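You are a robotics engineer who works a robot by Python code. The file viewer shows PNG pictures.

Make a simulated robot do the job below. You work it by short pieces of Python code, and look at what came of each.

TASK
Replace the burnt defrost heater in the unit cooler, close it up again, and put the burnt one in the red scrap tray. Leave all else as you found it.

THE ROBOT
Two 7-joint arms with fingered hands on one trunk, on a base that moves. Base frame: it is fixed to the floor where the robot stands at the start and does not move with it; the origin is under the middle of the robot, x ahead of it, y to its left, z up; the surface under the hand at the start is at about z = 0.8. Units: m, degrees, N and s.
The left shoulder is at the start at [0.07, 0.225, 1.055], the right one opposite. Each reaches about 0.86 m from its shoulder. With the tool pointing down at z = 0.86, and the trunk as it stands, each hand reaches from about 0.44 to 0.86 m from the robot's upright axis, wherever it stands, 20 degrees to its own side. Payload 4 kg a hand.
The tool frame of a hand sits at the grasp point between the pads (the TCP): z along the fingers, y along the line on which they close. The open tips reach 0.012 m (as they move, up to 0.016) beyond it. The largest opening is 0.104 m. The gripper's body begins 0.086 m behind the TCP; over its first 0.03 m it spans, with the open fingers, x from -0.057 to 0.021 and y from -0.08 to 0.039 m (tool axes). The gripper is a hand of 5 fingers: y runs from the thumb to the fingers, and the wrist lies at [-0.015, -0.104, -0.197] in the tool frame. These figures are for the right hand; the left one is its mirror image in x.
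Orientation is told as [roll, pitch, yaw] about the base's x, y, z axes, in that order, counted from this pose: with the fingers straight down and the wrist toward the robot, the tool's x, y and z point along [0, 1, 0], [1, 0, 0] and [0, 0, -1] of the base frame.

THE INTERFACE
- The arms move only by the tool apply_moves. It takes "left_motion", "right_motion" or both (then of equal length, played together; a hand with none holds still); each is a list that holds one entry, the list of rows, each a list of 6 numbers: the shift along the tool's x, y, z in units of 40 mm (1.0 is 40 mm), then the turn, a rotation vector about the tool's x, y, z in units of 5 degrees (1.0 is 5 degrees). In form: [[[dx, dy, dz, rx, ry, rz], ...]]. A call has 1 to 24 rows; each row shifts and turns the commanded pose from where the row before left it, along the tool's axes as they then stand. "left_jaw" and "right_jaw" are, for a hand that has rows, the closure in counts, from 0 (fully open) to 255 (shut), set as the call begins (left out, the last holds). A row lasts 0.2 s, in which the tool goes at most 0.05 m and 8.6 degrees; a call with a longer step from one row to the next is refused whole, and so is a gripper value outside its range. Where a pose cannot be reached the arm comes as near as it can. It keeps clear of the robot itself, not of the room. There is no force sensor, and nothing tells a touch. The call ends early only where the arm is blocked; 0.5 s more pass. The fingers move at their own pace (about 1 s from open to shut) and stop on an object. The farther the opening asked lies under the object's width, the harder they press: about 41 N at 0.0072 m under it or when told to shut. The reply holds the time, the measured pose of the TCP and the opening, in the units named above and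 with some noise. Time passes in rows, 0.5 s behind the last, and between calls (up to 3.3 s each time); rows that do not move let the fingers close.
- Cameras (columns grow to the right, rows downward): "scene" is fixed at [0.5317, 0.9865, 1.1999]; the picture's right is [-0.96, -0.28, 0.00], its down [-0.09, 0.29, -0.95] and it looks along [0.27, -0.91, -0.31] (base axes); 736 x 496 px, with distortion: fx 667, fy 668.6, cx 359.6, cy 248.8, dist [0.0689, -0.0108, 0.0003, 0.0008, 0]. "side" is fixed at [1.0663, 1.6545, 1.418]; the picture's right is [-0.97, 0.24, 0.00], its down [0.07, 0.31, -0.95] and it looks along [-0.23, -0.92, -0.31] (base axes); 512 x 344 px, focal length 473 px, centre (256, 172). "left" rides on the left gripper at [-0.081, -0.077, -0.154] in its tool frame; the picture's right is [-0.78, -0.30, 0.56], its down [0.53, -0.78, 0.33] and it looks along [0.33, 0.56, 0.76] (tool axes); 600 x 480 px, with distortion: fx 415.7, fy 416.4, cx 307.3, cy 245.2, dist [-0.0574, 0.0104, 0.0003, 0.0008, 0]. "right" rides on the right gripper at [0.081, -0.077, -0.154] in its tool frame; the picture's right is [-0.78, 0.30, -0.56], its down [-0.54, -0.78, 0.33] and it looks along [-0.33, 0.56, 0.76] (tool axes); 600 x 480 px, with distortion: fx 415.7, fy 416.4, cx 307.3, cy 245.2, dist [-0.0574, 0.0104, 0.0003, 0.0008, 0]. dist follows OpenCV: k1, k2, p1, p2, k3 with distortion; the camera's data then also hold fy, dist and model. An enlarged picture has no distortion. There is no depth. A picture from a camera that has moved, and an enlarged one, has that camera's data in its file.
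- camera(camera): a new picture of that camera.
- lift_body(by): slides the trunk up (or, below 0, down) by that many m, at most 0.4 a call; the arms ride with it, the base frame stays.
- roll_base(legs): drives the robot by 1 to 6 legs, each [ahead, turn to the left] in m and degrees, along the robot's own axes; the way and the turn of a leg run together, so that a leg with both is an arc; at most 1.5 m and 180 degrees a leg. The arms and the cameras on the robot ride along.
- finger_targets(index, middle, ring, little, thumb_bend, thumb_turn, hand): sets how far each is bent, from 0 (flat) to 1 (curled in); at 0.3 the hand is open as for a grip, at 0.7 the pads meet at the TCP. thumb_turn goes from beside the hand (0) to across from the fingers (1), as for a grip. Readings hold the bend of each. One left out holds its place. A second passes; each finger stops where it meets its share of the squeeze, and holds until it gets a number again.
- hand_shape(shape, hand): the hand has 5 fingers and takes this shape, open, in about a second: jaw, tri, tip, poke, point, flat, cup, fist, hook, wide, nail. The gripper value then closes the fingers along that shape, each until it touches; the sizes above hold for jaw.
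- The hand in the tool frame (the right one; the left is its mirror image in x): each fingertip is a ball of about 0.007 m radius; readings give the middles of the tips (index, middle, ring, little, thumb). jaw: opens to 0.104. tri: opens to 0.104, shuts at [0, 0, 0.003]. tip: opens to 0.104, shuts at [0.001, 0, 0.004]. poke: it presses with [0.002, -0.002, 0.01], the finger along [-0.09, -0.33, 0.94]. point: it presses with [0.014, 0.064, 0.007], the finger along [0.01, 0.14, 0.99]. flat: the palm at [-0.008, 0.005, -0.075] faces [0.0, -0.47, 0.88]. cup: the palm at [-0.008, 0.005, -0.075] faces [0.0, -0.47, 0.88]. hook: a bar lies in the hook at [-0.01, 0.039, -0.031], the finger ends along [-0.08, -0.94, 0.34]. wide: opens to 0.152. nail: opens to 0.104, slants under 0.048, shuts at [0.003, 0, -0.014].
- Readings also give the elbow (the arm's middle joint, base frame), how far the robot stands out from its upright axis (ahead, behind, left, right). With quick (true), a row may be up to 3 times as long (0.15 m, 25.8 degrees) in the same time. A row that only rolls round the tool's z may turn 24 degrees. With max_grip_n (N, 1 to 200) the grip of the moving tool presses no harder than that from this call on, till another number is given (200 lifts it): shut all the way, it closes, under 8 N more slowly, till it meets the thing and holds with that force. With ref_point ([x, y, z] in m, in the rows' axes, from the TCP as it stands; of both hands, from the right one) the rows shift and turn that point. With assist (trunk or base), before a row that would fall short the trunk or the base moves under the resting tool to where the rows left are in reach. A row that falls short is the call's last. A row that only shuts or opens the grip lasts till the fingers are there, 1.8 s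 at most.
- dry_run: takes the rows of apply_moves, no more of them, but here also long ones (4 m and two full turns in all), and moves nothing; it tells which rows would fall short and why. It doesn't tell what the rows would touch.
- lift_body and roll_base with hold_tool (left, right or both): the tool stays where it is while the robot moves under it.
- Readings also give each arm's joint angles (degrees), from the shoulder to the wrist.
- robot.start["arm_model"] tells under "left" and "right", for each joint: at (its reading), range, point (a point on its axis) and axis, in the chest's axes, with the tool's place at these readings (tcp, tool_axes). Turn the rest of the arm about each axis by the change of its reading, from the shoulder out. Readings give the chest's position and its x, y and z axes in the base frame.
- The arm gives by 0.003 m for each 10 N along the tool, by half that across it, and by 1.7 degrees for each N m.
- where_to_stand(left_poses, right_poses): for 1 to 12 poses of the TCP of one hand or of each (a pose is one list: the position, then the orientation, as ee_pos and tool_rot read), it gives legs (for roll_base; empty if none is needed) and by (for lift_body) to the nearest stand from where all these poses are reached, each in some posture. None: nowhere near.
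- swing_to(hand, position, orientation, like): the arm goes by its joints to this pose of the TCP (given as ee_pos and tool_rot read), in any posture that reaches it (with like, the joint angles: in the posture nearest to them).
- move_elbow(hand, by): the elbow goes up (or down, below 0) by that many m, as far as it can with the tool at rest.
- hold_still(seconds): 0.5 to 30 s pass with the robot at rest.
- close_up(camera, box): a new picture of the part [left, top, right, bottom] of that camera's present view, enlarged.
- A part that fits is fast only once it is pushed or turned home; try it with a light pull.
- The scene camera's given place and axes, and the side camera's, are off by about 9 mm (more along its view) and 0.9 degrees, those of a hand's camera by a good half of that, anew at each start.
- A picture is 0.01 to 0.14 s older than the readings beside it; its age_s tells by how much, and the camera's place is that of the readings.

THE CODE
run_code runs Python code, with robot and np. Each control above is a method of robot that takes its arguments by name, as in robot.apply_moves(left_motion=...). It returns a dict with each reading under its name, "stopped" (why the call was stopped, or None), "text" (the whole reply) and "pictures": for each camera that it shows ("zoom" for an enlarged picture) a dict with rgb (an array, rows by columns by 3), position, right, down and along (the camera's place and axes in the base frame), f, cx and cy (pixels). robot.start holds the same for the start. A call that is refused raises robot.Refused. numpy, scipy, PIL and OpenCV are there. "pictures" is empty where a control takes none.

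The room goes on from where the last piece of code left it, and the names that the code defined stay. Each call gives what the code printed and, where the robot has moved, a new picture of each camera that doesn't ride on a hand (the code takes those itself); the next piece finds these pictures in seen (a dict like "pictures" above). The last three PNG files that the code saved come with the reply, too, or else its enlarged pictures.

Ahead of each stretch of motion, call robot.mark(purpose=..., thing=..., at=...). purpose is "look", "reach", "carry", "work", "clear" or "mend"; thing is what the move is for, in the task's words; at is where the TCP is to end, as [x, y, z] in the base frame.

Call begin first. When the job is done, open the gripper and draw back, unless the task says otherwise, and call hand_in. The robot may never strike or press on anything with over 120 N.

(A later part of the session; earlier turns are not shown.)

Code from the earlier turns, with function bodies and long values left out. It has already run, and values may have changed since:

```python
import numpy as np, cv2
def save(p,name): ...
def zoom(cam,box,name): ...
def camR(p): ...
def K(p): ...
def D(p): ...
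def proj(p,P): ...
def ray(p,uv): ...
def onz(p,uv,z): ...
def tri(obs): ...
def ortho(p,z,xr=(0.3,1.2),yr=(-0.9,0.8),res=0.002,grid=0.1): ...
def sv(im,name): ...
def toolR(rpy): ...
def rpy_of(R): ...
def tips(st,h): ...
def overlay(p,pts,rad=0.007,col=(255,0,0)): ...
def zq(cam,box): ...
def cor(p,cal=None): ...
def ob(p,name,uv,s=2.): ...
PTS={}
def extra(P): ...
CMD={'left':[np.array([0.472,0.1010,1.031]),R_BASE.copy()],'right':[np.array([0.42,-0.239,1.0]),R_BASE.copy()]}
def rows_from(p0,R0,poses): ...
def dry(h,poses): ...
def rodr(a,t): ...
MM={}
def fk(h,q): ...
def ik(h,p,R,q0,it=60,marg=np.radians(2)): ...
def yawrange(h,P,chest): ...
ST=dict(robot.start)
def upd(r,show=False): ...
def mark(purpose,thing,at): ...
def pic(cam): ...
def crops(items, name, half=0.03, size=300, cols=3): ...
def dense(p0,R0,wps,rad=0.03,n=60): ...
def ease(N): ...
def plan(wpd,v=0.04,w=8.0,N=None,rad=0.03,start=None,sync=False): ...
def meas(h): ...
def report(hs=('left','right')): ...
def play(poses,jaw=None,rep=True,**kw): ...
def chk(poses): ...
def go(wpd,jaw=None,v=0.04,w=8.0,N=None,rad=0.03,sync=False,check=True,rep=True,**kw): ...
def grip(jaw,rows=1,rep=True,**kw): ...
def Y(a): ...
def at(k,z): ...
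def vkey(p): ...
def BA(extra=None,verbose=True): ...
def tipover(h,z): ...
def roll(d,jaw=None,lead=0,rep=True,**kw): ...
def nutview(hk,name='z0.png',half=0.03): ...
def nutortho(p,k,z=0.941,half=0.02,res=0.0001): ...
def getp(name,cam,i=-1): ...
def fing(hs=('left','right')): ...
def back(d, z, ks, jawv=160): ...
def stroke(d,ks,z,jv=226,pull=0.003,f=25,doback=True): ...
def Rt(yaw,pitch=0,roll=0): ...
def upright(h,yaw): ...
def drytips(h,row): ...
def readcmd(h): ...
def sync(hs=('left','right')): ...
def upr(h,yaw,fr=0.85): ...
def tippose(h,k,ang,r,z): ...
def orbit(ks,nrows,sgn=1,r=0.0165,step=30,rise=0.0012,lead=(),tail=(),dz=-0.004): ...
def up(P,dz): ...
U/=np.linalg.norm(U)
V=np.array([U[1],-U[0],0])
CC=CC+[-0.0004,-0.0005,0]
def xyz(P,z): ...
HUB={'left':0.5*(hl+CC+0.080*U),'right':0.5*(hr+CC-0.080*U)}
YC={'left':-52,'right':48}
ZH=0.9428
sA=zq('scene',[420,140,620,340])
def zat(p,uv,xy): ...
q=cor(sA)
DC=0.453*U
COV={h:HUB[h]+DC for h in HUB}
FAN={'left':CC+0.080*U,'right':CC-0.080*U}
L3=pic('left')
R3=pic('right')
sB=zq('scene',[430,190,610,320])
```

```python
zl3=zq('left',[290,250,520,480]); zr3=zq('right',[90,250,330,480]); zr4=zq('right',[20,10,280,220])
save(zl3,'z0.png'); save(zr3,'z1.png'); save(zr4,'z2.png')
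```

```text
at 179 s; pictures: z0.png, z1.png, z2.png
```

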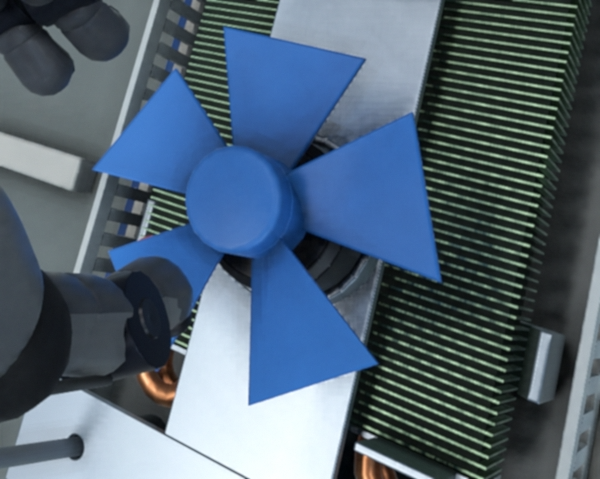

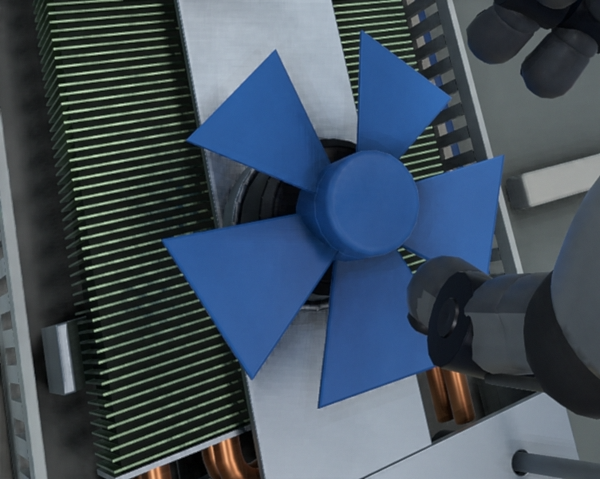

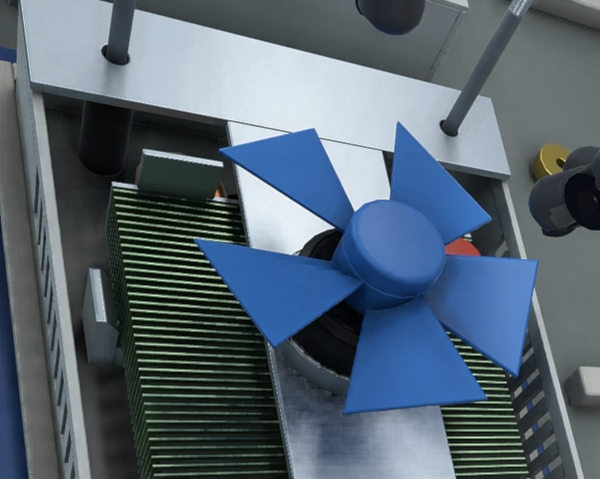

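```python
zl4=zq('left',[360,0,600,200]); save(zl4,'z0.png'); dB=zq('side',[235,128,320,186]); save(dB,'z1.png'); sC=zq('scene',[470,205,592,290]); save(sC,'z2.png')
```

```text
at 179 s; pictures: z0.png, z1.png, z2.png
```

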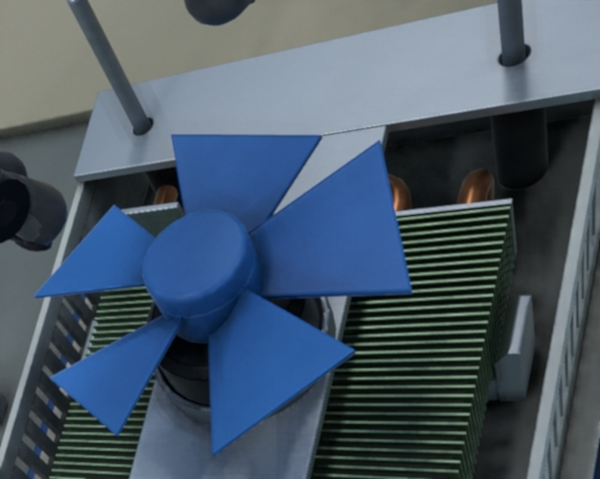

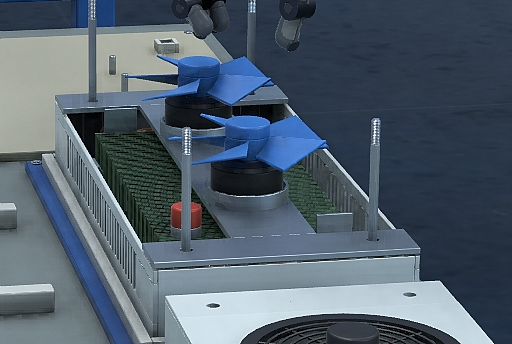

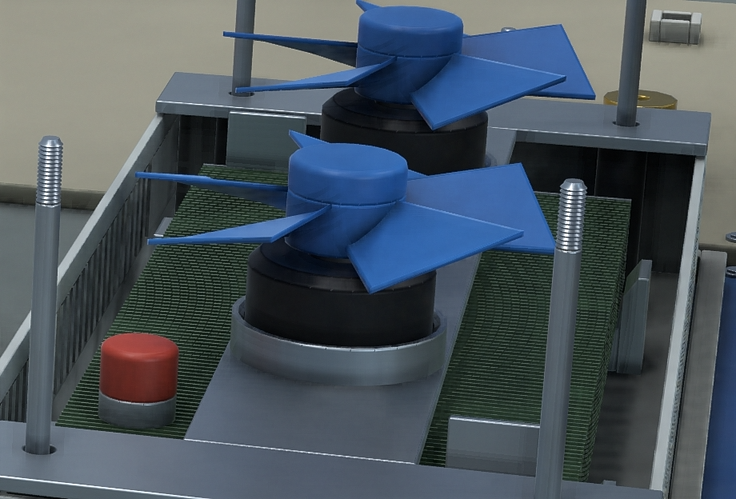

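```python
def loc(P): d=np.array(P)-CC; return np.round([d@V,d@U,P[2]],4)   # across (away from robot), along (to the left), z
def T(name,*obs):
    X,r=tri([(cor(p),uv) for p,uv in obs]); print(name,X,'local',loc(X),r); return X
fL=T('fan L top',(zl3,(236,200)),(zr4,(399,243)),(sC,(348,158)))
fR=T('fan R top',(zr3,(373,201)),(zl4,(196,257)),(sC,(411,18)))
T('spine NL',(zr4,(228,122)),(sC,(417,463)))
T('spine FL',(zl3,(166,432)),(sC,(185,438)))
T('spine NR',(zl4,(386,126)),(sC,(517,129)))
T('coil NR top',(zl4,(512,200)),(zr3,(115,478)),(sC,(632,199)))
T('coil NL top',(zr4,(111,184)),(L3,(497,483)))
T('tab NL top',(zr4,(143,150)),(sC,(541,424)))
T('tab NL top2',(zr4,(223,164)),(sC,(449,416)))
T('sensor top',(sC,(140,345)),(dB,(185,207)))
T('hole NL',(zr4,(115,54)),(sB,(529,388)))
T('hole FL',(zr4,(449,128)),(sB,(196,351)),(zl3,(75,447)))
T('hole NR',(zl4,(515,55)),(sC,(626,124)))
T('hole FR',(zl4,(143,127)),(sC,(242,93)),(zr3,(521,462)))
T('br corner NL',(zr4,(31,82)),(sB,(606,380)))
T('br corner FL',(zr4,(490,97)),(sB,(118,363)))
T('blade tip hi',(zl3,(413,114)),(zr4,(344,412)))
T('blade tip lo',(zl3,(440,281)),(zr4,(275,346)))
T('blade tip a',(zl3,(377,363)),(zr4,(195,239)))
T('blade tip b',(zl3,(250,403)),(zr4,(220,150)))
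q=cor(sC); print('mm/px',np.linalg.norm(fL-q['position'])/q['f']*1000)
for z in np.arange(0.866,0.925,0.005): print(round(z,3),proj(q,xyz(fL,z))[0])
```

```text
fan L top [ 0.5772 -0.0345  0.9172] local [-0.0005  0.0796  0.9172] [array([ 3. , -3.5]), array([ 3.2, -4.4]), array([1. , 3.6])]
fan R top [ 0.5677 -0.1938  0.9173] local [-0.     -0.08    0.9173] [array([ 3.9, -3.8]), array([ 4.4, -3.5]), array([-0. ,  2.5])]
spine NL [0.5534 0.0454 0.865 ] local [-0.0293  0.1579  0.865 ] [array([1.2, 0. ]), array([1.5, 0.6])]
spine FL [0.6099 0.0431 0.8659] local [0.0273 0.1591 0.8659] [array([2.4, 1. ]), array([-2.9, -1.7])]
spine NR [ 0.5358 -0.27    0.8666] local [-0.0271 -0.1581  0.8666] [array([3.5, 0.2]), array([-3.2, -1.3])]
coil NR top [ 0.4999 -0.2451  0.853 ] local [-0.0644 -0.1355  0.853 ] [array([ 6.6, -1.1]), array([ 4.8, -2.5]), array([-1.3,  0.2])]
coil NL top [0.5155 0.0238 0.853 ] local [-0.0657  0.1339  0.853 ] [array([3. , 0.2]), array([1.6, 0.7])]
tab NL top [0.524  0.0249 0.8703] local [-0.0574  0.1356  0.8703] [array([5.7, 0.4]), array([6.6, 1.9])]
tab NL top2 [0.5467 0.0234 0.87  ] local [-0.0346  0.1355  0.87  ] [array([2., 0.]), array([2.5, 0.9])]
sensor top [ 0.6256 -0.0084  0.8716] local [0.0462 0.1086 0.8716] [array([ 0. , -0.4]), array([0. , 0.2])]
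hole NL [0.5226 0.0666 0.8649] local [-0.0614  0.177   0.8649] [array([1.9, 0.2]), array([1.6, 0.4])]
hole FL [0.643  0.0596 0.8652] local [0.0592 0.1776 0.8652] [array([ 2.8, -1.6]), array([-0.3,  0.3]), array([3.8, 0.1])]
hole NR [ 0.5027 -0.2875  0.8657] local [-0.059  -0.1776  0.8657] [array([ 3.5, -0.1]), array([-2.9, -0.8])]
hole FR [ 0.6216 -0.2952  0.8654] local [ 0.0602 -0.1778  0.8654] [array([ 5.2, -1.5]), array([-1.1,  0.7]), array([ 3.9, -3.2])]
br corner NL [0.4963 0.05   0.8646] local [-0.0865  0.1588  0.8646] [array([0.2, 0. ]), array([0.2, 0. ])]
br corner FL [0.6683 0.0799 0.8648] local [0.0832 0.1995 0.8648] [array([ 2. , -0.3]), array([1.9, 1.5])]
blade tip hi [ 0.5534 -0.0732  0.8782] local [-0.0219  0.0394  0.8782] [array([-24.4,  -9. ]), array([-24.9,   0.5])]
blade tip lo [ 0.5495 -0.0277  0.8392] local [-0.0286  0.0847  0.8392] [array([-27.6, -12.7]), array([-27.2,  -1.5])]
blade tip a [0.5423 0.0019 0.8593] local [-0.0377  0.1137  0.8593] [array([25.7,  7.8]), array([23.7, -2. ])]
blade tip b [0.5551 0.0167 0.8934] local [-0.0258  0.1293  0.8934] [array([60.5, 11.2]), array([ 51.7, -12. ])]
mm/px 0.2661822138458063
0.866 [336.1738 349.6284]
0.871 [337.4071 331.5074]
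0.876 [338.644  313.3341]
0.881 [339.8844 295.1084]
0.886 [341.1284 276.8301]
0.891 [342.376  258.4988]
0.896 [343.6273 240.1144]
0.901 [344.8821 221.6767]
0.906 [346.1407 203.1853]
0.911 [347.4028 184.6402]
0.916 [348.6687 166.041 ]
0.921 [349.9382 147.3875]
at 179 s; pictures: none, as the robot has not moved
```

```python
def match(pa,A,pb,B,c):
    out=[]
    for a in A:
        best=min(((np.abs(np.array(tri([(cor(pa),a),(cor(pb),b)])[1])).sum()+1e3*abs(np.linalg.norm((tri([(cor(pa),a),(cor(pb),b)])[0]-c)[:2])-0.06)+1e3*max(0,abs(tri([(cor(pa),a),(cor(pb),b)])[0][2]-0.905)-0.015),b) for b in B))
        X=tri([(cor(pa),a),(cor(pb),best[1])])[0]; d=X-c
        print(a,best[1],round(best[0],1),'r',round(np.hypot(d[0],d[1]),4),'ang',round(np.degrees(np.arctan2(d[1],d[0])),1),'mod72',round(np.degrees(np.arctan2(d[1],d[0]))%72,1),'z',round(X[2],4))
match(zl3,[(224,27),(365,58),(413,114),(440,281),(377,363),(250,403),(111,252),(94,170),(176,68)],zr4,[(220,150),(315,128),(398,122),(491,221),(538,260),(515,375),(486,399),(344,412),(275,346),(195,239)],fL)
print()
match(zr3,[(276,50),(188,141),(163,241),(252,380),(318,408),(503,155),(450,97),(361,31)],zl4,[(173,135),(321,136),(381,143),(410,293),(355,353),(214,454),(117,434),(51,378),(36,297),(114,206)],fR)
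def hubortho(p,c,z): return ortho(cor(p),z,(c[0]-0.045,c[0]+0.045),(c[1]-0.045,c[1]+0.045),0.0002,None)[:450,:450]
sv(np.hstack([hubortho(zl3,fL,0.905),hubortho(zr3,fR,0.905)]),'o.png')
```

```text
(224, 27) (486, 399) 18.1 r 0.054 ang -68.8 mod72 3.2 z 0.9082
(365, 58) (344, 412) 18.4 r 0.0529 ang -115.2 mod72 28.8 z 0.8977
(413, 114) (275, 346) 18.1 r 0.0521 ang -142.5 mod72 1.5 z 0.9079
(440, 281) (195, 239) 20.8 r 0.0528 ang 170.6 mod72 26.6 z 0.8974
(377, 363) (220, 150) 19.1 r 0.0533 ang 143.5 mod72 71.5 z 0.9085
(250, 403) (315, 128) 15.2 r 0.0539 ang 98.6 mod72 26.6 z 0.8989
(111, 252) (491, 221) 11.4 r 0.0562 ang 27.6 mod72 27.6 z 0.8962
(94, 170) (538, 260) 13.0 r 0.0553 ang 2.1 mod72 2.1 z 0.9088
(176, 68) (515, 375) 18.0 r 0.0541 ang -43.3 mod72 28.7 z 0.8984

(276, 50) (214, 454) 16.8 r 0.053 ang 98.3 mod72 26.3 z 0.8968
(188, 141) (355, 353) 18.9 r 0.0522 ang 145.2 mod72 1.2 z 0.9068
(163, 241) (410, 293) 21.6 r 0.0522 ang 172.9 mod72 28.9 z 0.8959
(252, 380) (381, 143) 17.6 r 0.0538 ang -140.5 mod72 3.5 z 0.9071
(318, 408) (321, 136) 19.5 r 0.0545 ang -114.6 mod72 29.4 z 0.8973
(503, 155) (36, 297) 14.0 r 0.0556 ang 0.4 mod72 0.4 z 0.9076
(450, 97) (51, 378) 16.2 r 0.055 ang 26.9 mod72 26.9 z 0.8976
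(361, 31) (117, 434) 17.7 r 0.0538 ang 71.8 mod72 71.8 z 0.9082
at 179 s; pictures: o.png
```

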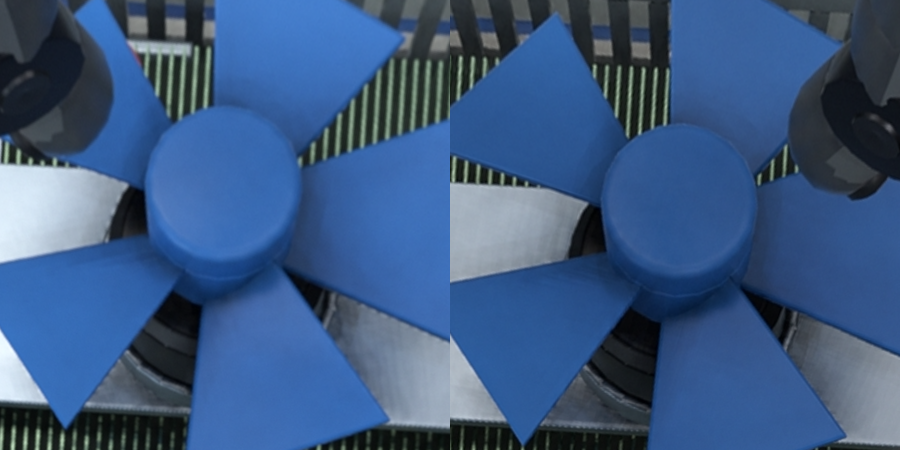

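```python
YB=-3.6
GB=CC-0.015*U
mark('reach','fan bracket of the unit cooler',xyz(GB,0.95))
upd(robot.hand_shape(shape='jaw',hand='left'))
go({'left':[(xyz(GB+0.03*U,0.98),Y(-22)),(xyz(GB,0.95),Y(YB))],'right':[([0.585,-0.36,1.0],Y(62)),([0.60,-0.43,0.99],Y(70))]},jaw={'left':70},sync=True)
print(ST['left_fingertips'])
L4=pic('left'); save(L4,'l.png'); R4=pic('right'); save(R4,'r.png'); zoom('scene',[450,120,630,300],'z2.png')
```

```text
left cmd [ 0.5718 -0.1289  0.95  ] [ 0.   0.  -3.6] | err mm [-1.7  0.5 -0.2] deg [ 0.   0.1 -0.3] gap 0.0757 q [122.6, -2.6, -105.7, 95.1, 83.9, -72.7, 96.0]
right cmd [ 0.6  -0.43  0.99] [ 0.  0. 70.] | err mm [-0.3 -0.6 -1.3] deg [-0.   0.2 -0. ] gap 0.046 q [95.1, 70.4, -72.8, 74.1, 119.1, -94.3, -58.9]
[[-0.0056, 0.0447, 0.0042], [0.0112, 0.0455, 0.0044], [0.0272, 0.0449, 0.0008], [0.0432, 0.0473, -0.014], [0.0006, -0.0465, 0.0025]]
at 183 s; pictures: scene, side, l.png, r.png, z2.png
```

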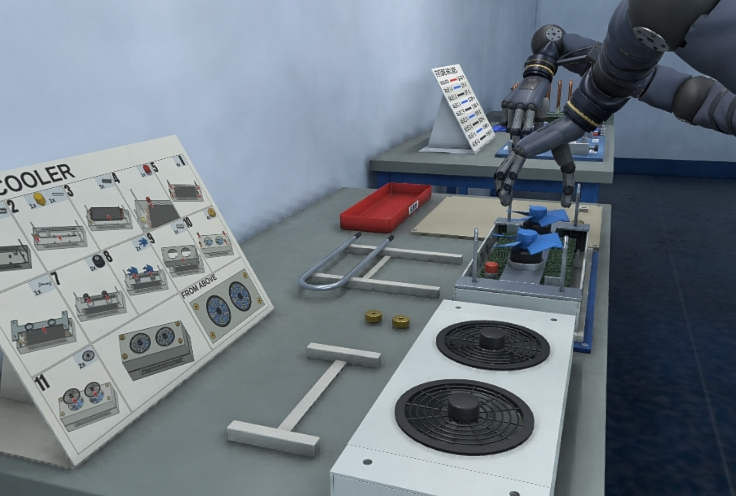

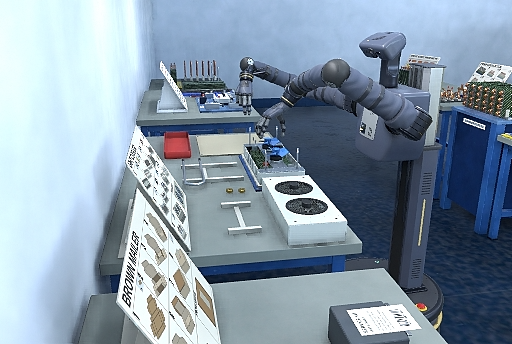

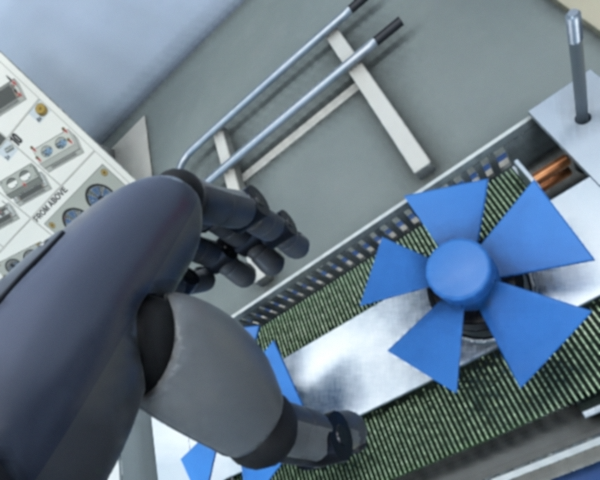

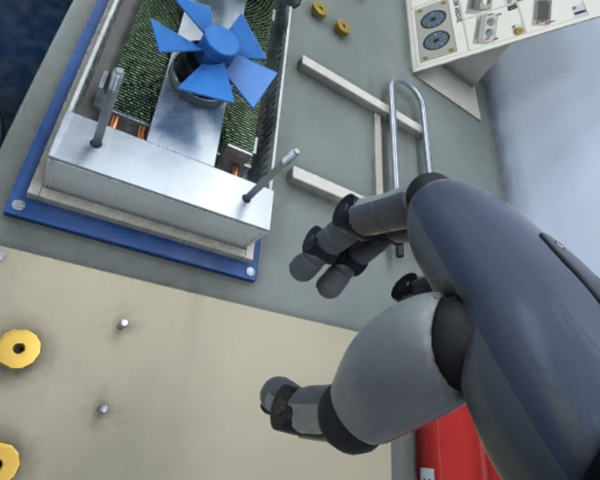

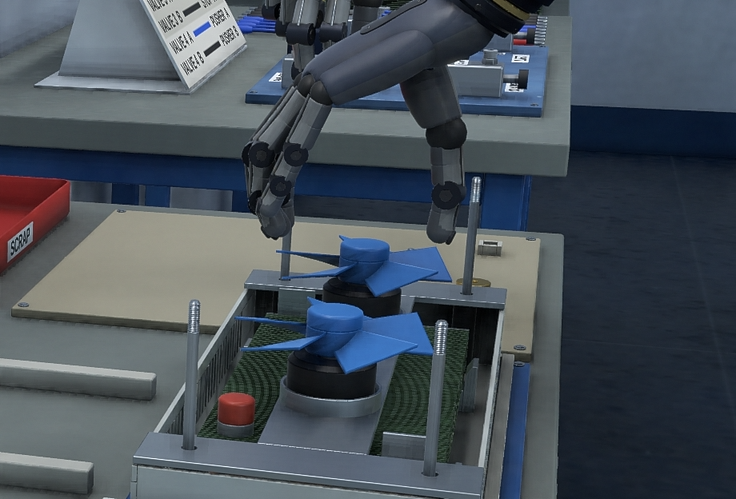

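```python
GB=CC-0.017*U+[0.0003,0,0]; ZB=0.8658
mark('reach','fan bracket of the unit cooler',xyz(GB,ZB))
go({'left':[(xyz(GB,0.89),Y(YB)),(xyz(GB,ZB),Y(YB))]},v=[0.025,0.01])
mark('carry','fan bracket of the unit cooler',xyz(GB,ZB+0.008))
grip({'left':145},max_grip_n=35); print(ST['left_fingertips'])
b0=zq('left',[200,200,440,440]); save(b0,'z0.png')
zoom('scene',[460,180,610,310],'z2.png')
```

```text
left cmd [ 0.5719 -0.1309  0.8658] [ 0.   0.  -3.6] | err mm [-1.1 -1.3 -0.5] deg [-0.1  0.1 -0.3] gap 0.0757 q [103.2, -2.0, -100.8, 96.9, 64.7, -81.5, 99.4]
left cmd [ 0.5719 -0.1309  0.8658] [ 0.   0.  -3.6] | err mm [-0.8 -1.  -1.3] deg [ 0.   0.2 -0.3] gap 0.0489 q [103.2, -2.0, -100.8, 96.7, 64.8, -81.4, 99.1]
[[-0.0056, 0.0334, 0.0042], [0.0105, 0.0326, 0.0039], [0.0272, 0.0325, -0.0001], [0.0435, 0.0288, -0.0117], [0.0, -0.0319, 0.0024]]
at 187 s; pictures: scene, side, z0.png, z2.png
```

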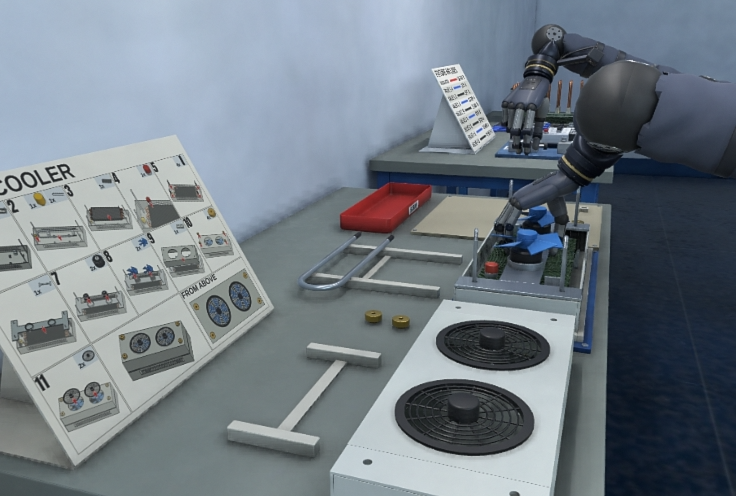

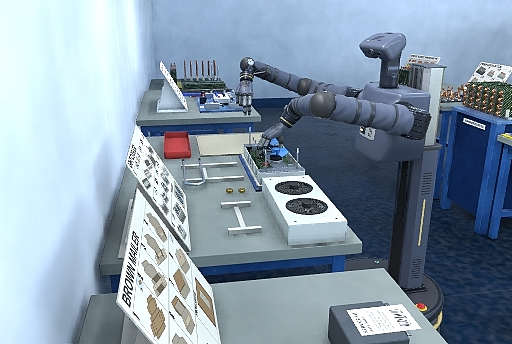

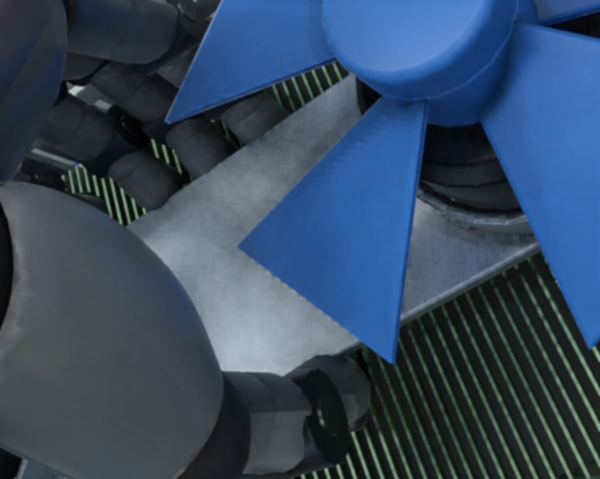

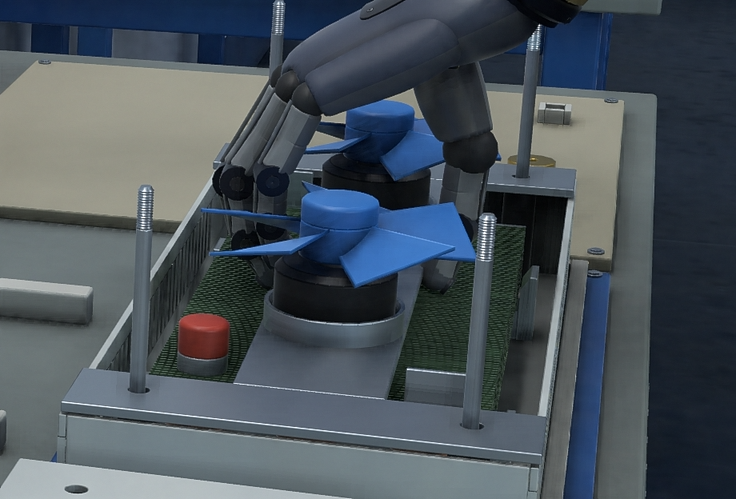

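```python
go({'left':[(xyz(GB,ZB+0.012),Y(YB))]},v=0.005); print(ST['left_fingertips'])
b1=zq('left',[200,200,440,440]); save(b1,'z0.png')
sD=zq('scene',[440,180,610,310]); save(sD,'z2.png'); rD=zq('right',[0,40,320,280]); save(rD,'z1.png')
```

```text
left cmd [ 0.5719 -0.1309  0.8778] [ 0.   0.  -3.6] | err mm [-0.8 -0.8  1.4] deg [-0.1  0.1 -0.3] gap 0.0413 q [100.6, -1.3, -96.5, 96.8, 62.8, -85.4, 96.9]
[[-0.0056, 0.0273, 0.0043], [0.0111, 0.0288, 0.0043], [0.0265, 0.0306, -0.0006], [0.0424, 0.0324, -0.0118], [-0.0002, -0.0268, 0.0025]]
at 188 s; pictures: scene, side, z0.png, z2.png, z1.png
```

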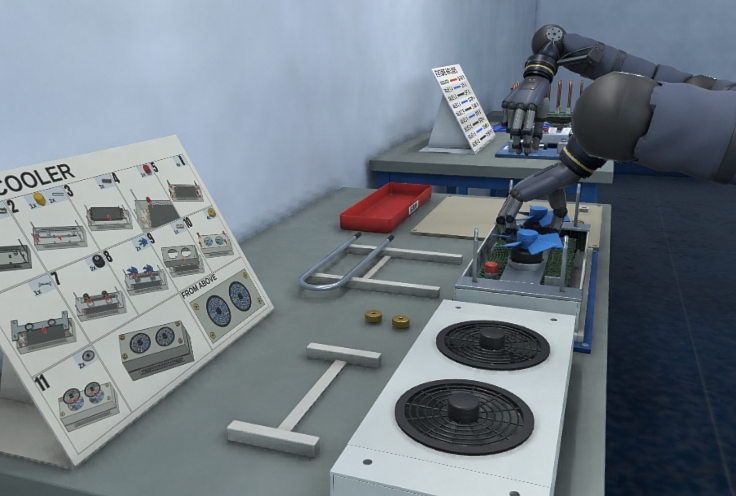

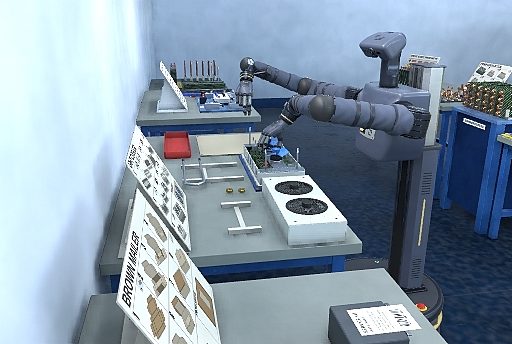

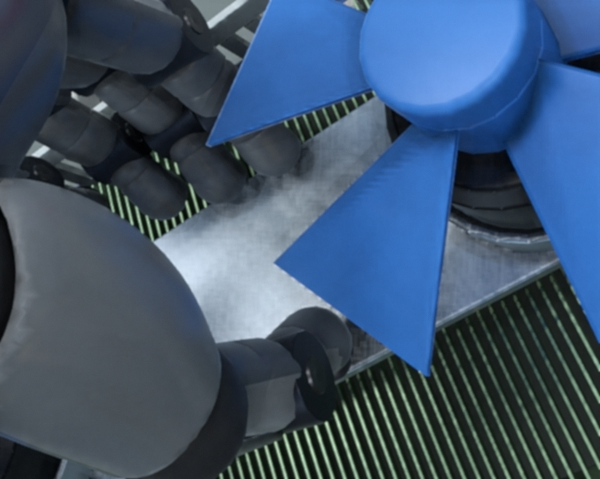

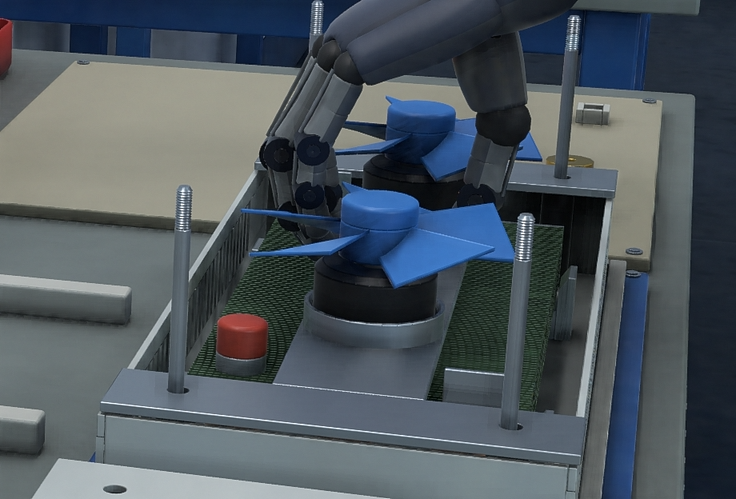

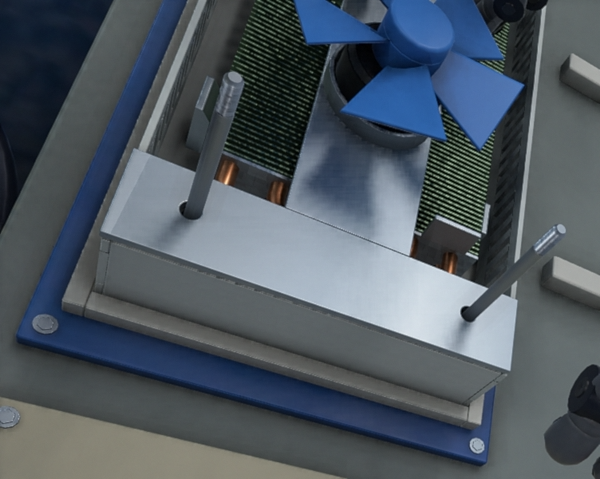

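```python
sB2=zq('scene',[430,190,610,320])
a_=np.asarray(sB['rgb']).astype(float); b_=np.asarray(sB2['rgb']).astype(float)
sv(np.clip(np.abs(a_-b_)*3,0,255).astype(np.uint8),'z0.png')
zoom('scene',[445,255,600,320],'z1.png'); zoom('right',[30,90,200,220],'z2.png')
print(ST['text'])
```

```text
t: 187.9
left_ee_pos: [0.5711, -0.1317, 0.8792]
left_tool_rot: [-0.1, 0.1, -3.9]
left_finger_gap: 0.0413
left_shape: jaw
left_bend: [0.54, 0.53, 0.52, 0.53, 0.54, 1.0]
left_fingertips: [[-0.0056, 0.0273, 0.0043], [0.0111, 0.0288, 0.0043], [0.0265, 0.0306, -0.0006], [0.0424, 0.0324, -0.0118], [-0.0002, -0.0268, 0.0025]]
left_joint angles: [100.6, -1.3, -96.5, 96.8, 62.8, -85.4, 96.9]
left_elbow: [0.4855, 0.1975, 1.116]
right_ee_pos: [0.5992, -0.43, 0.989]
right_tool_rot: [0.2, 0.2, 69.9]
right_finger_gap: 0.046
right_shape: tri
right_bend: [0.52, 0.52, 0.95, 0.96, 0.52, 1.0]
right_fingertips: [[0.0087, 0.0303, 0.0042], [-0.0089, 0.0297, 0.0035], [-0.0252, -0.0075, -0.0549], [-0.0364, -0.0082, -0.0617], [-0.0002, -0.032, 0.0032]]
right_joint angles: [95.0, 70.5, -72.8, 74.2, 119.0, -94.3, -58.9]
right_elbow: [0.2884, -0.5286, 1.0763]
left joints allow a turn about the tool's z of: [170.0, -60.0]
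trunk travel left (down, up): [-0.55, 0.39]
robot x, y, heading: [0.0929, 0.0017, 0.0]
stands out: [0.575, 0.27, 0.308, 0.597]
chest position: [0.0906, 0.0, 1.057]
chest axes: [[1.0, 0.0016, -0.0004], [-0.0016, 1.0, 0.0003], [0.0004, -0.0003, 1.0]]
at 188 s; pictures: z0.png, z1.png, z2.png
```

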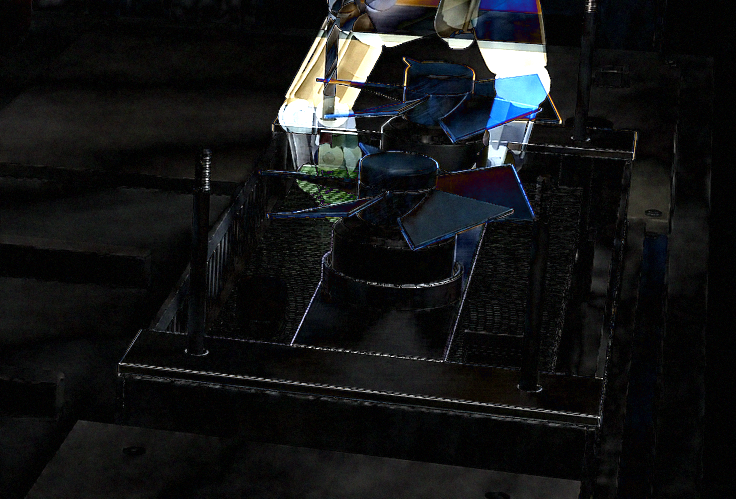

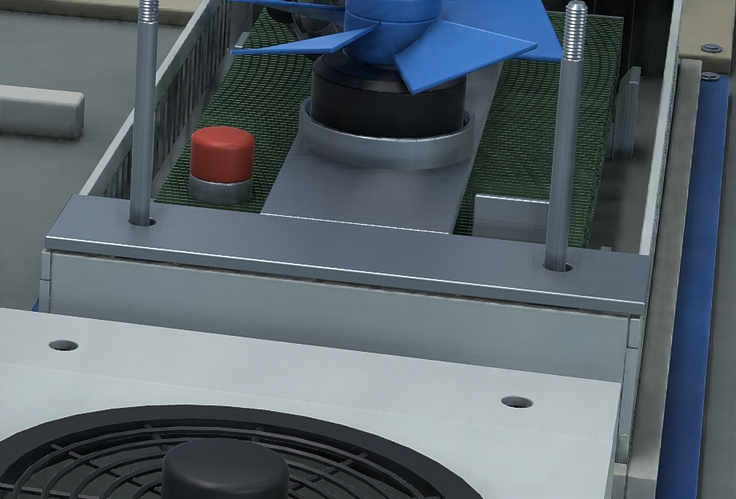

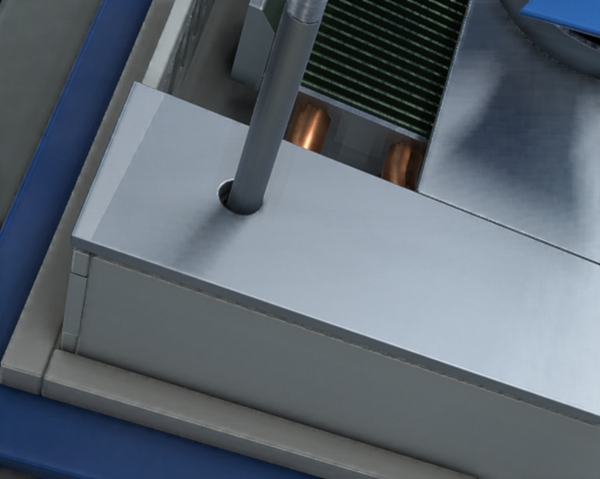

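```python
RB=Rt(YB,-1.6)
GB=CC-0.011*U+[0.0006,0.0005,0]; ZB=0.8632
mark('mend','fan bracket of the unit cooler',xyz(GB,ZB))
p0=CMD['left']
play({'left':[tuple(p0),(xyz(GB-0.003*U,0.872),RB),(xyz(GB,0.866),RB),(xyz(GB,ZB),RB)]},{'left':45},max_grip_n=45)
print(ST['left_fingertips'])
r=upd(robot.finger_targets(index=0.6,middle=0.6,ring=0.6,thumb_bend=0.6,hand='left')); print(ST['left_fingertips'],ST['left_bend']); report(['left'])
b0=zq('left',[200,200,440,440]); save(b0,'z0.png')
zoom('scene',[460,180,610,310],'z2.png')
```

```text
left cmd [ 0.5726 -0.1244  0.8632] [ 0.  -1.6 -3.6] | err mm [-0.8 -0.6  0.7] deg [ 0.1  0.1 -0.3] gap 0.0859 q [99.5, -0.5, -98.3, 98.8, 59.7, -85.0, 99.1]
[[-0.0059, 0.0486, 0.0042], [0.0118, 0.0502, 0.0043], [0.0271, 0.051, 0.0015], [0.0431, 0.0492, -0.015], [-0.0002, -0.0511, 0.0033]]
[[-0.0063, 0.0197, 0.0036], [0.0107, 0.02, 0.0053], [0.0287, 0.0206, -0.0004], [0.0431, 0.0492, -0.015], [-0.0022, -0.0449, 0.0029]] [0.6, 0.6, 0.61, 0.38, 0.45, 0.98]
left cmd [ 0.5726 -0.1244  0.8632] [ 0.  -1.6 -3.6] | err mm [10.  -1.3  2.1] deg [-0.2 -0.2 -0.4] gap 0.0507 q [99.5, -0.1, -98.3, 98.0, 59.2, -84.1, 98.1]
at 191 s; pictures: scene, side, z0.png, z2.png
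```

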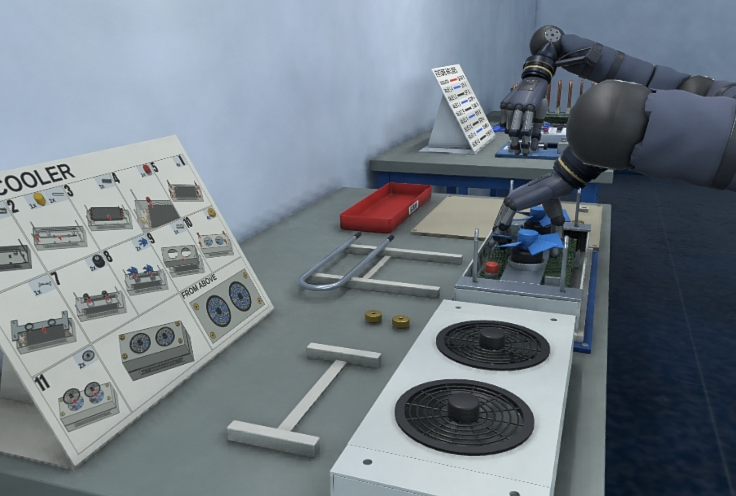

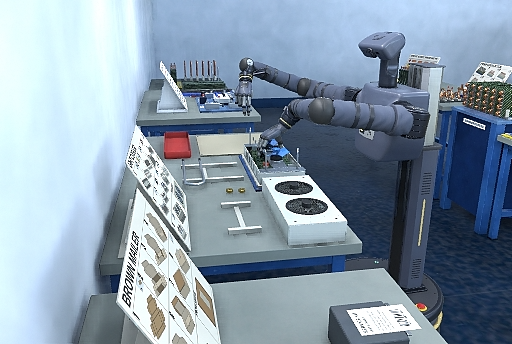

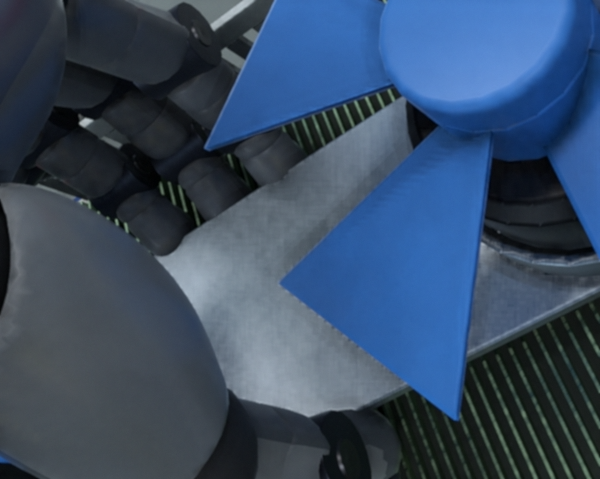

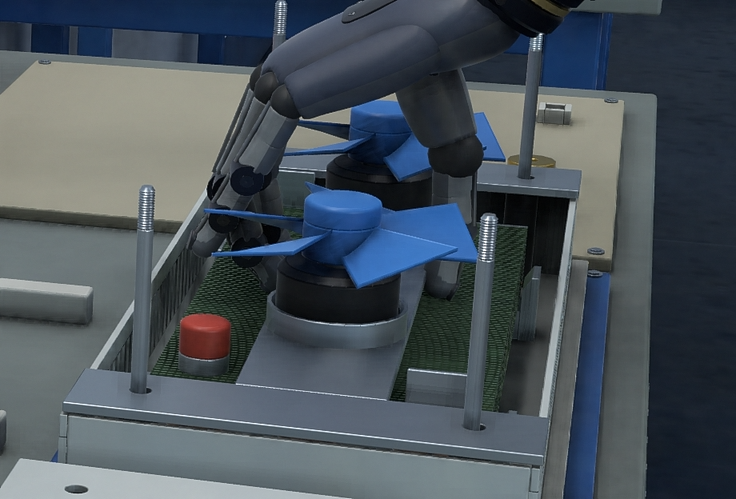

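```python
GB2=GB+0.0115*V
play({'left':[(xyz(GB+0.006*V,ZB+0.0003),RB),(xyz(GB2,ZB+0.0006),RB),(xyz(GB2,ZB+0.0006),RB)]})
print(ST['left_fingertips'],ST['left_bend'])
b0=zq('left',[200,200,440,470]); save(b0,'z0.png')
```

```text
left cmd [ 0.5841 -0.1252  0.8638] [ 0.  -1.6 -3.6] | err mm [-3.8 -1.2  2.7] deg [-0.2  0.  -0.5] gap 0.0501 q [99.2, -0.3, -98.2, 97.2, 59.5, -83.9, 97.5]
[[-0.0071, 0.0267, 0.0032], [0.0121, 0.024, 0.0059], [0.0309, 0.0277, 0.001], [0.0431, 0.0492, -0.015], [-0.0014, -0.0381, 0.0033]] [0.56, 0.56, 0.53, 0.38, 0.49, 0.98]
at 192 s; pictures: scene, side, z0.png
```

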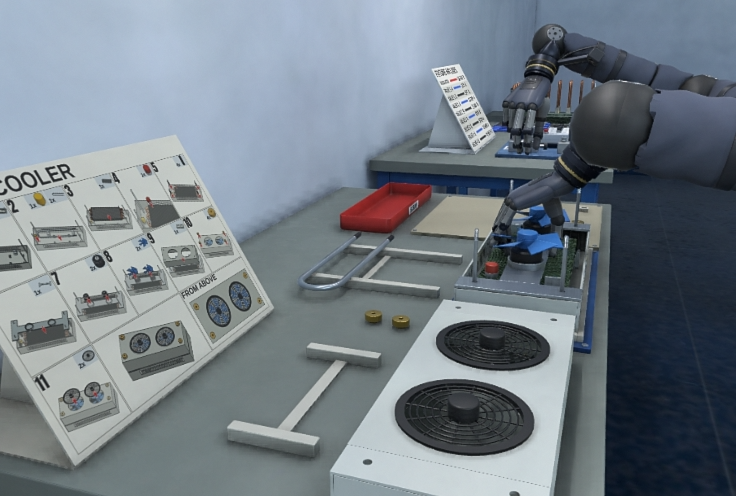

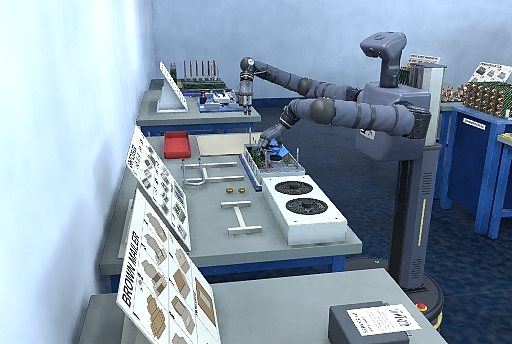

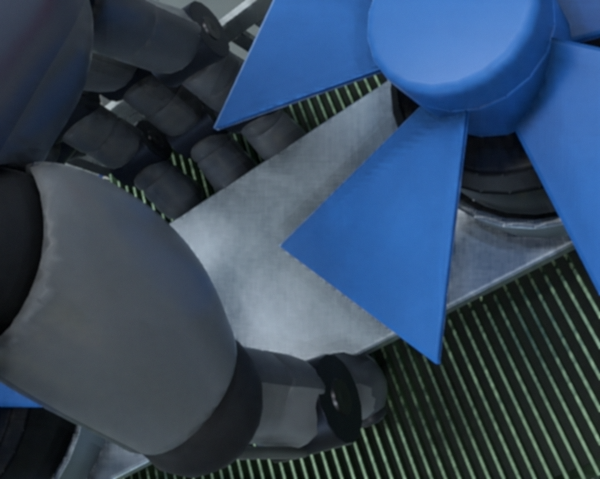

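```python
GB2=GB+0.008*V-0.001*U
mark('carry','fan bracket of the unit cooler',xyz(GB2,0.875))
play({'left':[(xyz(GB2,z),RB) for z in (0.865,0.867,0.869,0.871,0.873,0.875)]})
print(ST['left_fingertips'],ST['left_bend'])
b1=zq('left',[200,200,440,470]); save(b1,'z0.png')
sD=zq('scene',[440,180,610,310]); save(sD,'z2.png'); rD=zq('right',[0,40,320,280]); save(rD,'z1.png')
```

```text
left cmd [ 0.5805 -0.1259  0.875 ] [ 0.  -1.6 -3.6] | err mm [ 0.6  1.  -3.3] deg [-0.2  0.3 -0.4] gap 0.0455 q [99.6, -0.3, -97.5, 97.3, 60.1, -84.5, 97.1]
[[-0.0052, 0.0188, 0.0034], [0.012, 0.0227, 0.0062], [0.0271, 0.0165, -0.0013], [0.0431, 0.0492, -0.015], [-0.0023, -0.0414, 0.0023]] [0.61, 0.57, 0.63, 0.38, 0.48, 0.98]
at 193 s; pictures: scene, side, z0.png, z2.png, z1.png
```

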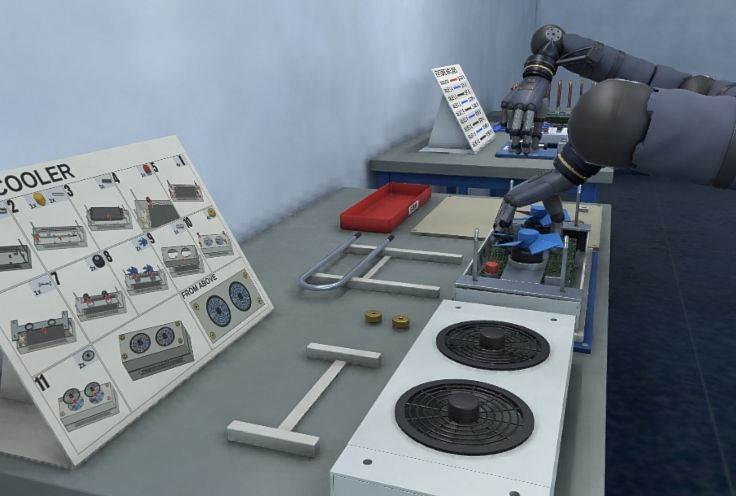

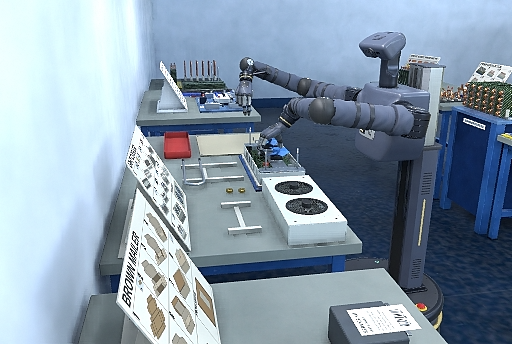

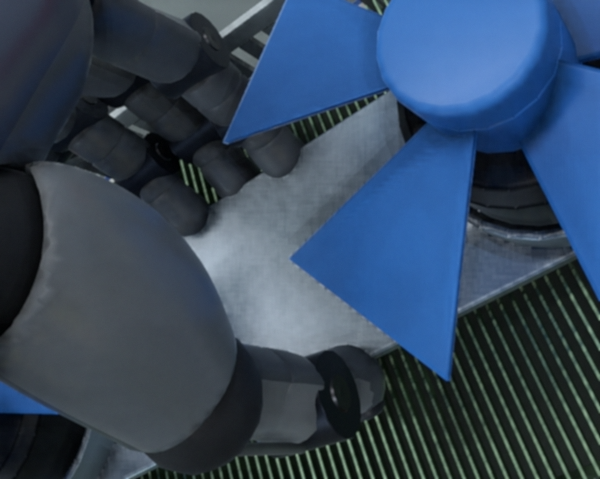

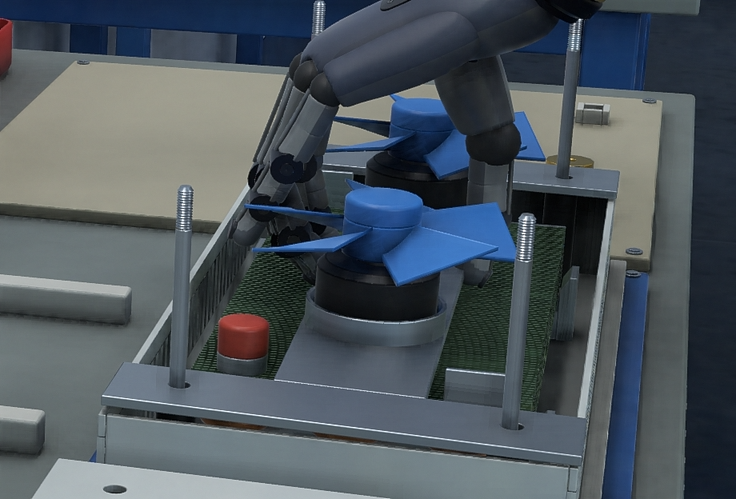

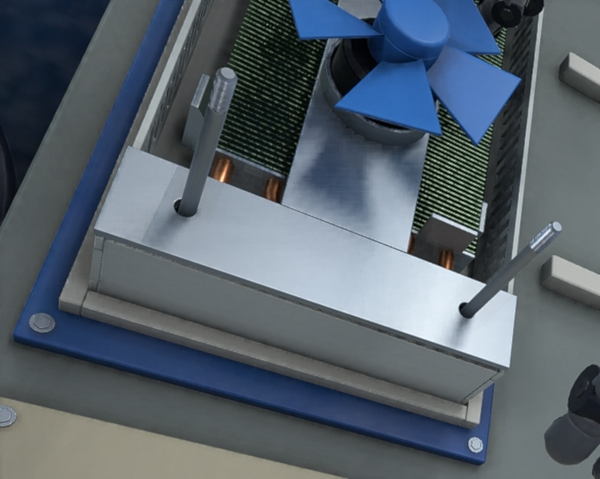

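```python
mark('mend','fan bracket of the unit cooler',xyz(GB,0.95))
play({'left':[(xyz(GB2,0.872),RB),(xyz(GB2-0.002*V,0.869),RB)]},rep=False)
GB3=GB+0.002*V-0.003*U
play({'left':[tuple(CMD['left']),(xyz(GB3,0.873),RB),(xyz(GB3,0.89),RB),(xyz(GB3,0.92),RB),(xyz(GB3,0.95),RB),(xyz(GB3+0.01*U,0.965),Rt(YB-6,-1))]},{'left':50},max_grip_n=28)
def reachable(h,P,R,chest,seeds=None):
    best=(9,None)
    for q0 in seeds or [np.radians(ST[h+'_joint angles']),MM[h]['at'],np.radians([125,60,-115,120,100,-60,0]),np.radians([130,30,-115,125,80,-70,80])]:
        q,e=ik(h,np.array(P)-chest,R,q0,120,np.radians(3))
        if e<best[0]: best=(e,q)
        if e<5e-4: break
    return round(best[0]*1000,1)
HS=np.array([0.792,0.323,0.0])
jobs={'hubL':('left',xyz(FAN['left'],0.915),Y(-75)),'hubR':('right',xyz(FAN['right'],0.915),Y(69)),
'standL':('left',xyz(HS+0.08*U,0.90),Y(-75)),'standR':('right',xyz(HS-0.08*U,0.90),Y(69)),
'tabL':('left',[0.535,0.024,0.866],Y(-93.6)),'tabR':('right',[0.61,-0.25,0.866],Y(86.4)),
'tabLup':('left',[0.535,0.024,1.0],Y(-93.6)),'tabRup':('right',[0.61,-0.25,1.0],Y(86.4)),
'panR':('right',[0.572,-0.12,0.82],Y(-3.6)),'panRup':('right',[0.572,-0.12,0.96],Y(-3.6)),'panL':('left',[0.575,-0.09,0.82],Y(-3.6)),'panLup':('left',[0.575,-0.09,0.96],Y(-3.6)),
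'newL':('left',[0.89,-0.08,0.825],Y(-3.6)),'newR':('right',[0.89,-0.11,0.825],Y(-3.6)),'tray':('right',[0.92,-0.50,0.83],Y(-3.6)),'coilR':('right',[0.79,-0.26,0.87],Y(86.4))}
for bx in (0.09,0.18,0.21,0.23):
    print(bx,{k:reachable(h,P,R,np.array([bx,0,1.055])) for k,(h,P,R) in jobs.items()})
zoom('scene',[430,190,610,320],'z2.png')
```

```text
left cmd [ 0.5751 -0.1176  0.965 ] [ 0.  -1.  -9.6] | err mm [-1.4  0.9 -1.1] deg [-0.2 -0.3 -0. ] gap 0.0846 q [107.3, 3.7, -88.2, 98.2, 69.4, -87.2, 86.1]
0.09 {'hubL': np.float64(0.2), 'hubR': np.float64(0.0), 'standL': np.float64(38.0), 'standR': np.float64(51.8), 'tabL': np.float64(0.0), 'tabR': np.float64(0.1), 'tabLup': np.float64(0.0), 'tabRup': np.float64(0.0), 'panR': np.float64(0.0), 'panRup': np.float64(0.0), 'panL': np.float64(0.0), 'panLup': np.float64(0.0), 'newL': np.float64(35.0), 'newR': np.float64(0.2), 'tray': np.float64(77.3), 'coilR': np.float64(9.3)}
0.18 {'hubL': np.float64(0.0), 'hubR': np.float64(0.0), 'standL': np.float64(0.0), 'standR': np.float64(3.4), 'tabL': np.float64(0.1), 'tabR': np.float64(0.0), 'tabLup': np.float64(0.0), 'tabRup': np.float64(0.0), 'panR': np.float64(8.5), 'panRup': np.float64(0.0), 'panL': np.float64(0.0), 'panLup': np.float64(0.0), 'newL': np.float64(0.0), 'newR': np.float64(0.0), 'tray': np.float64(0.0), 'coilR': np.float64(0.2)}
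0.21 {'hubL': np.float64(0.0), 'hubR': np.float64(0.0), 'standL': np.float64(0.1), 'standR': np.float64(0.0), 'tabL': np.float64(0.0), 'tabR': np.float64(0.0), 'tabLup': np.float64(0.0), 'tabRup': np.float64(0.0), 'panR': np.float64(27.7), 'panRup': np.float64(12.1), 'panL': np.float64(0.1), 'panLup': np.float64(0.0), 'newL': np.float64(0.0), 'newR': np.float64(0.0), 'tray': np.float64(0.0), 'coilR': np.float64(0.1)}
0.23 {'hubL': np.float64(0.2), 'hubR': np.float64(0.0), 'standL': np.float64(0.0), 'standR': np.float64(0.1), 'tabL': np.float64(0.0), 'tabR': np.float64(0.0), 'tabLup': np.float64(0.0), 'tabRup': np.float64(0.0), 'panR': np.float64(39.8), 'panRup': np.float64(22.5), 'panL': np.float64(0.1), 'panLup': np.float64(0.0), 'newL': np.float64(0.2), 'newR': np.float64(0.0), 'tray': np.float64(0.0), 'coilR': np.float64(0.1)}
at 198 s; pictures: scene, side, z2.png
```

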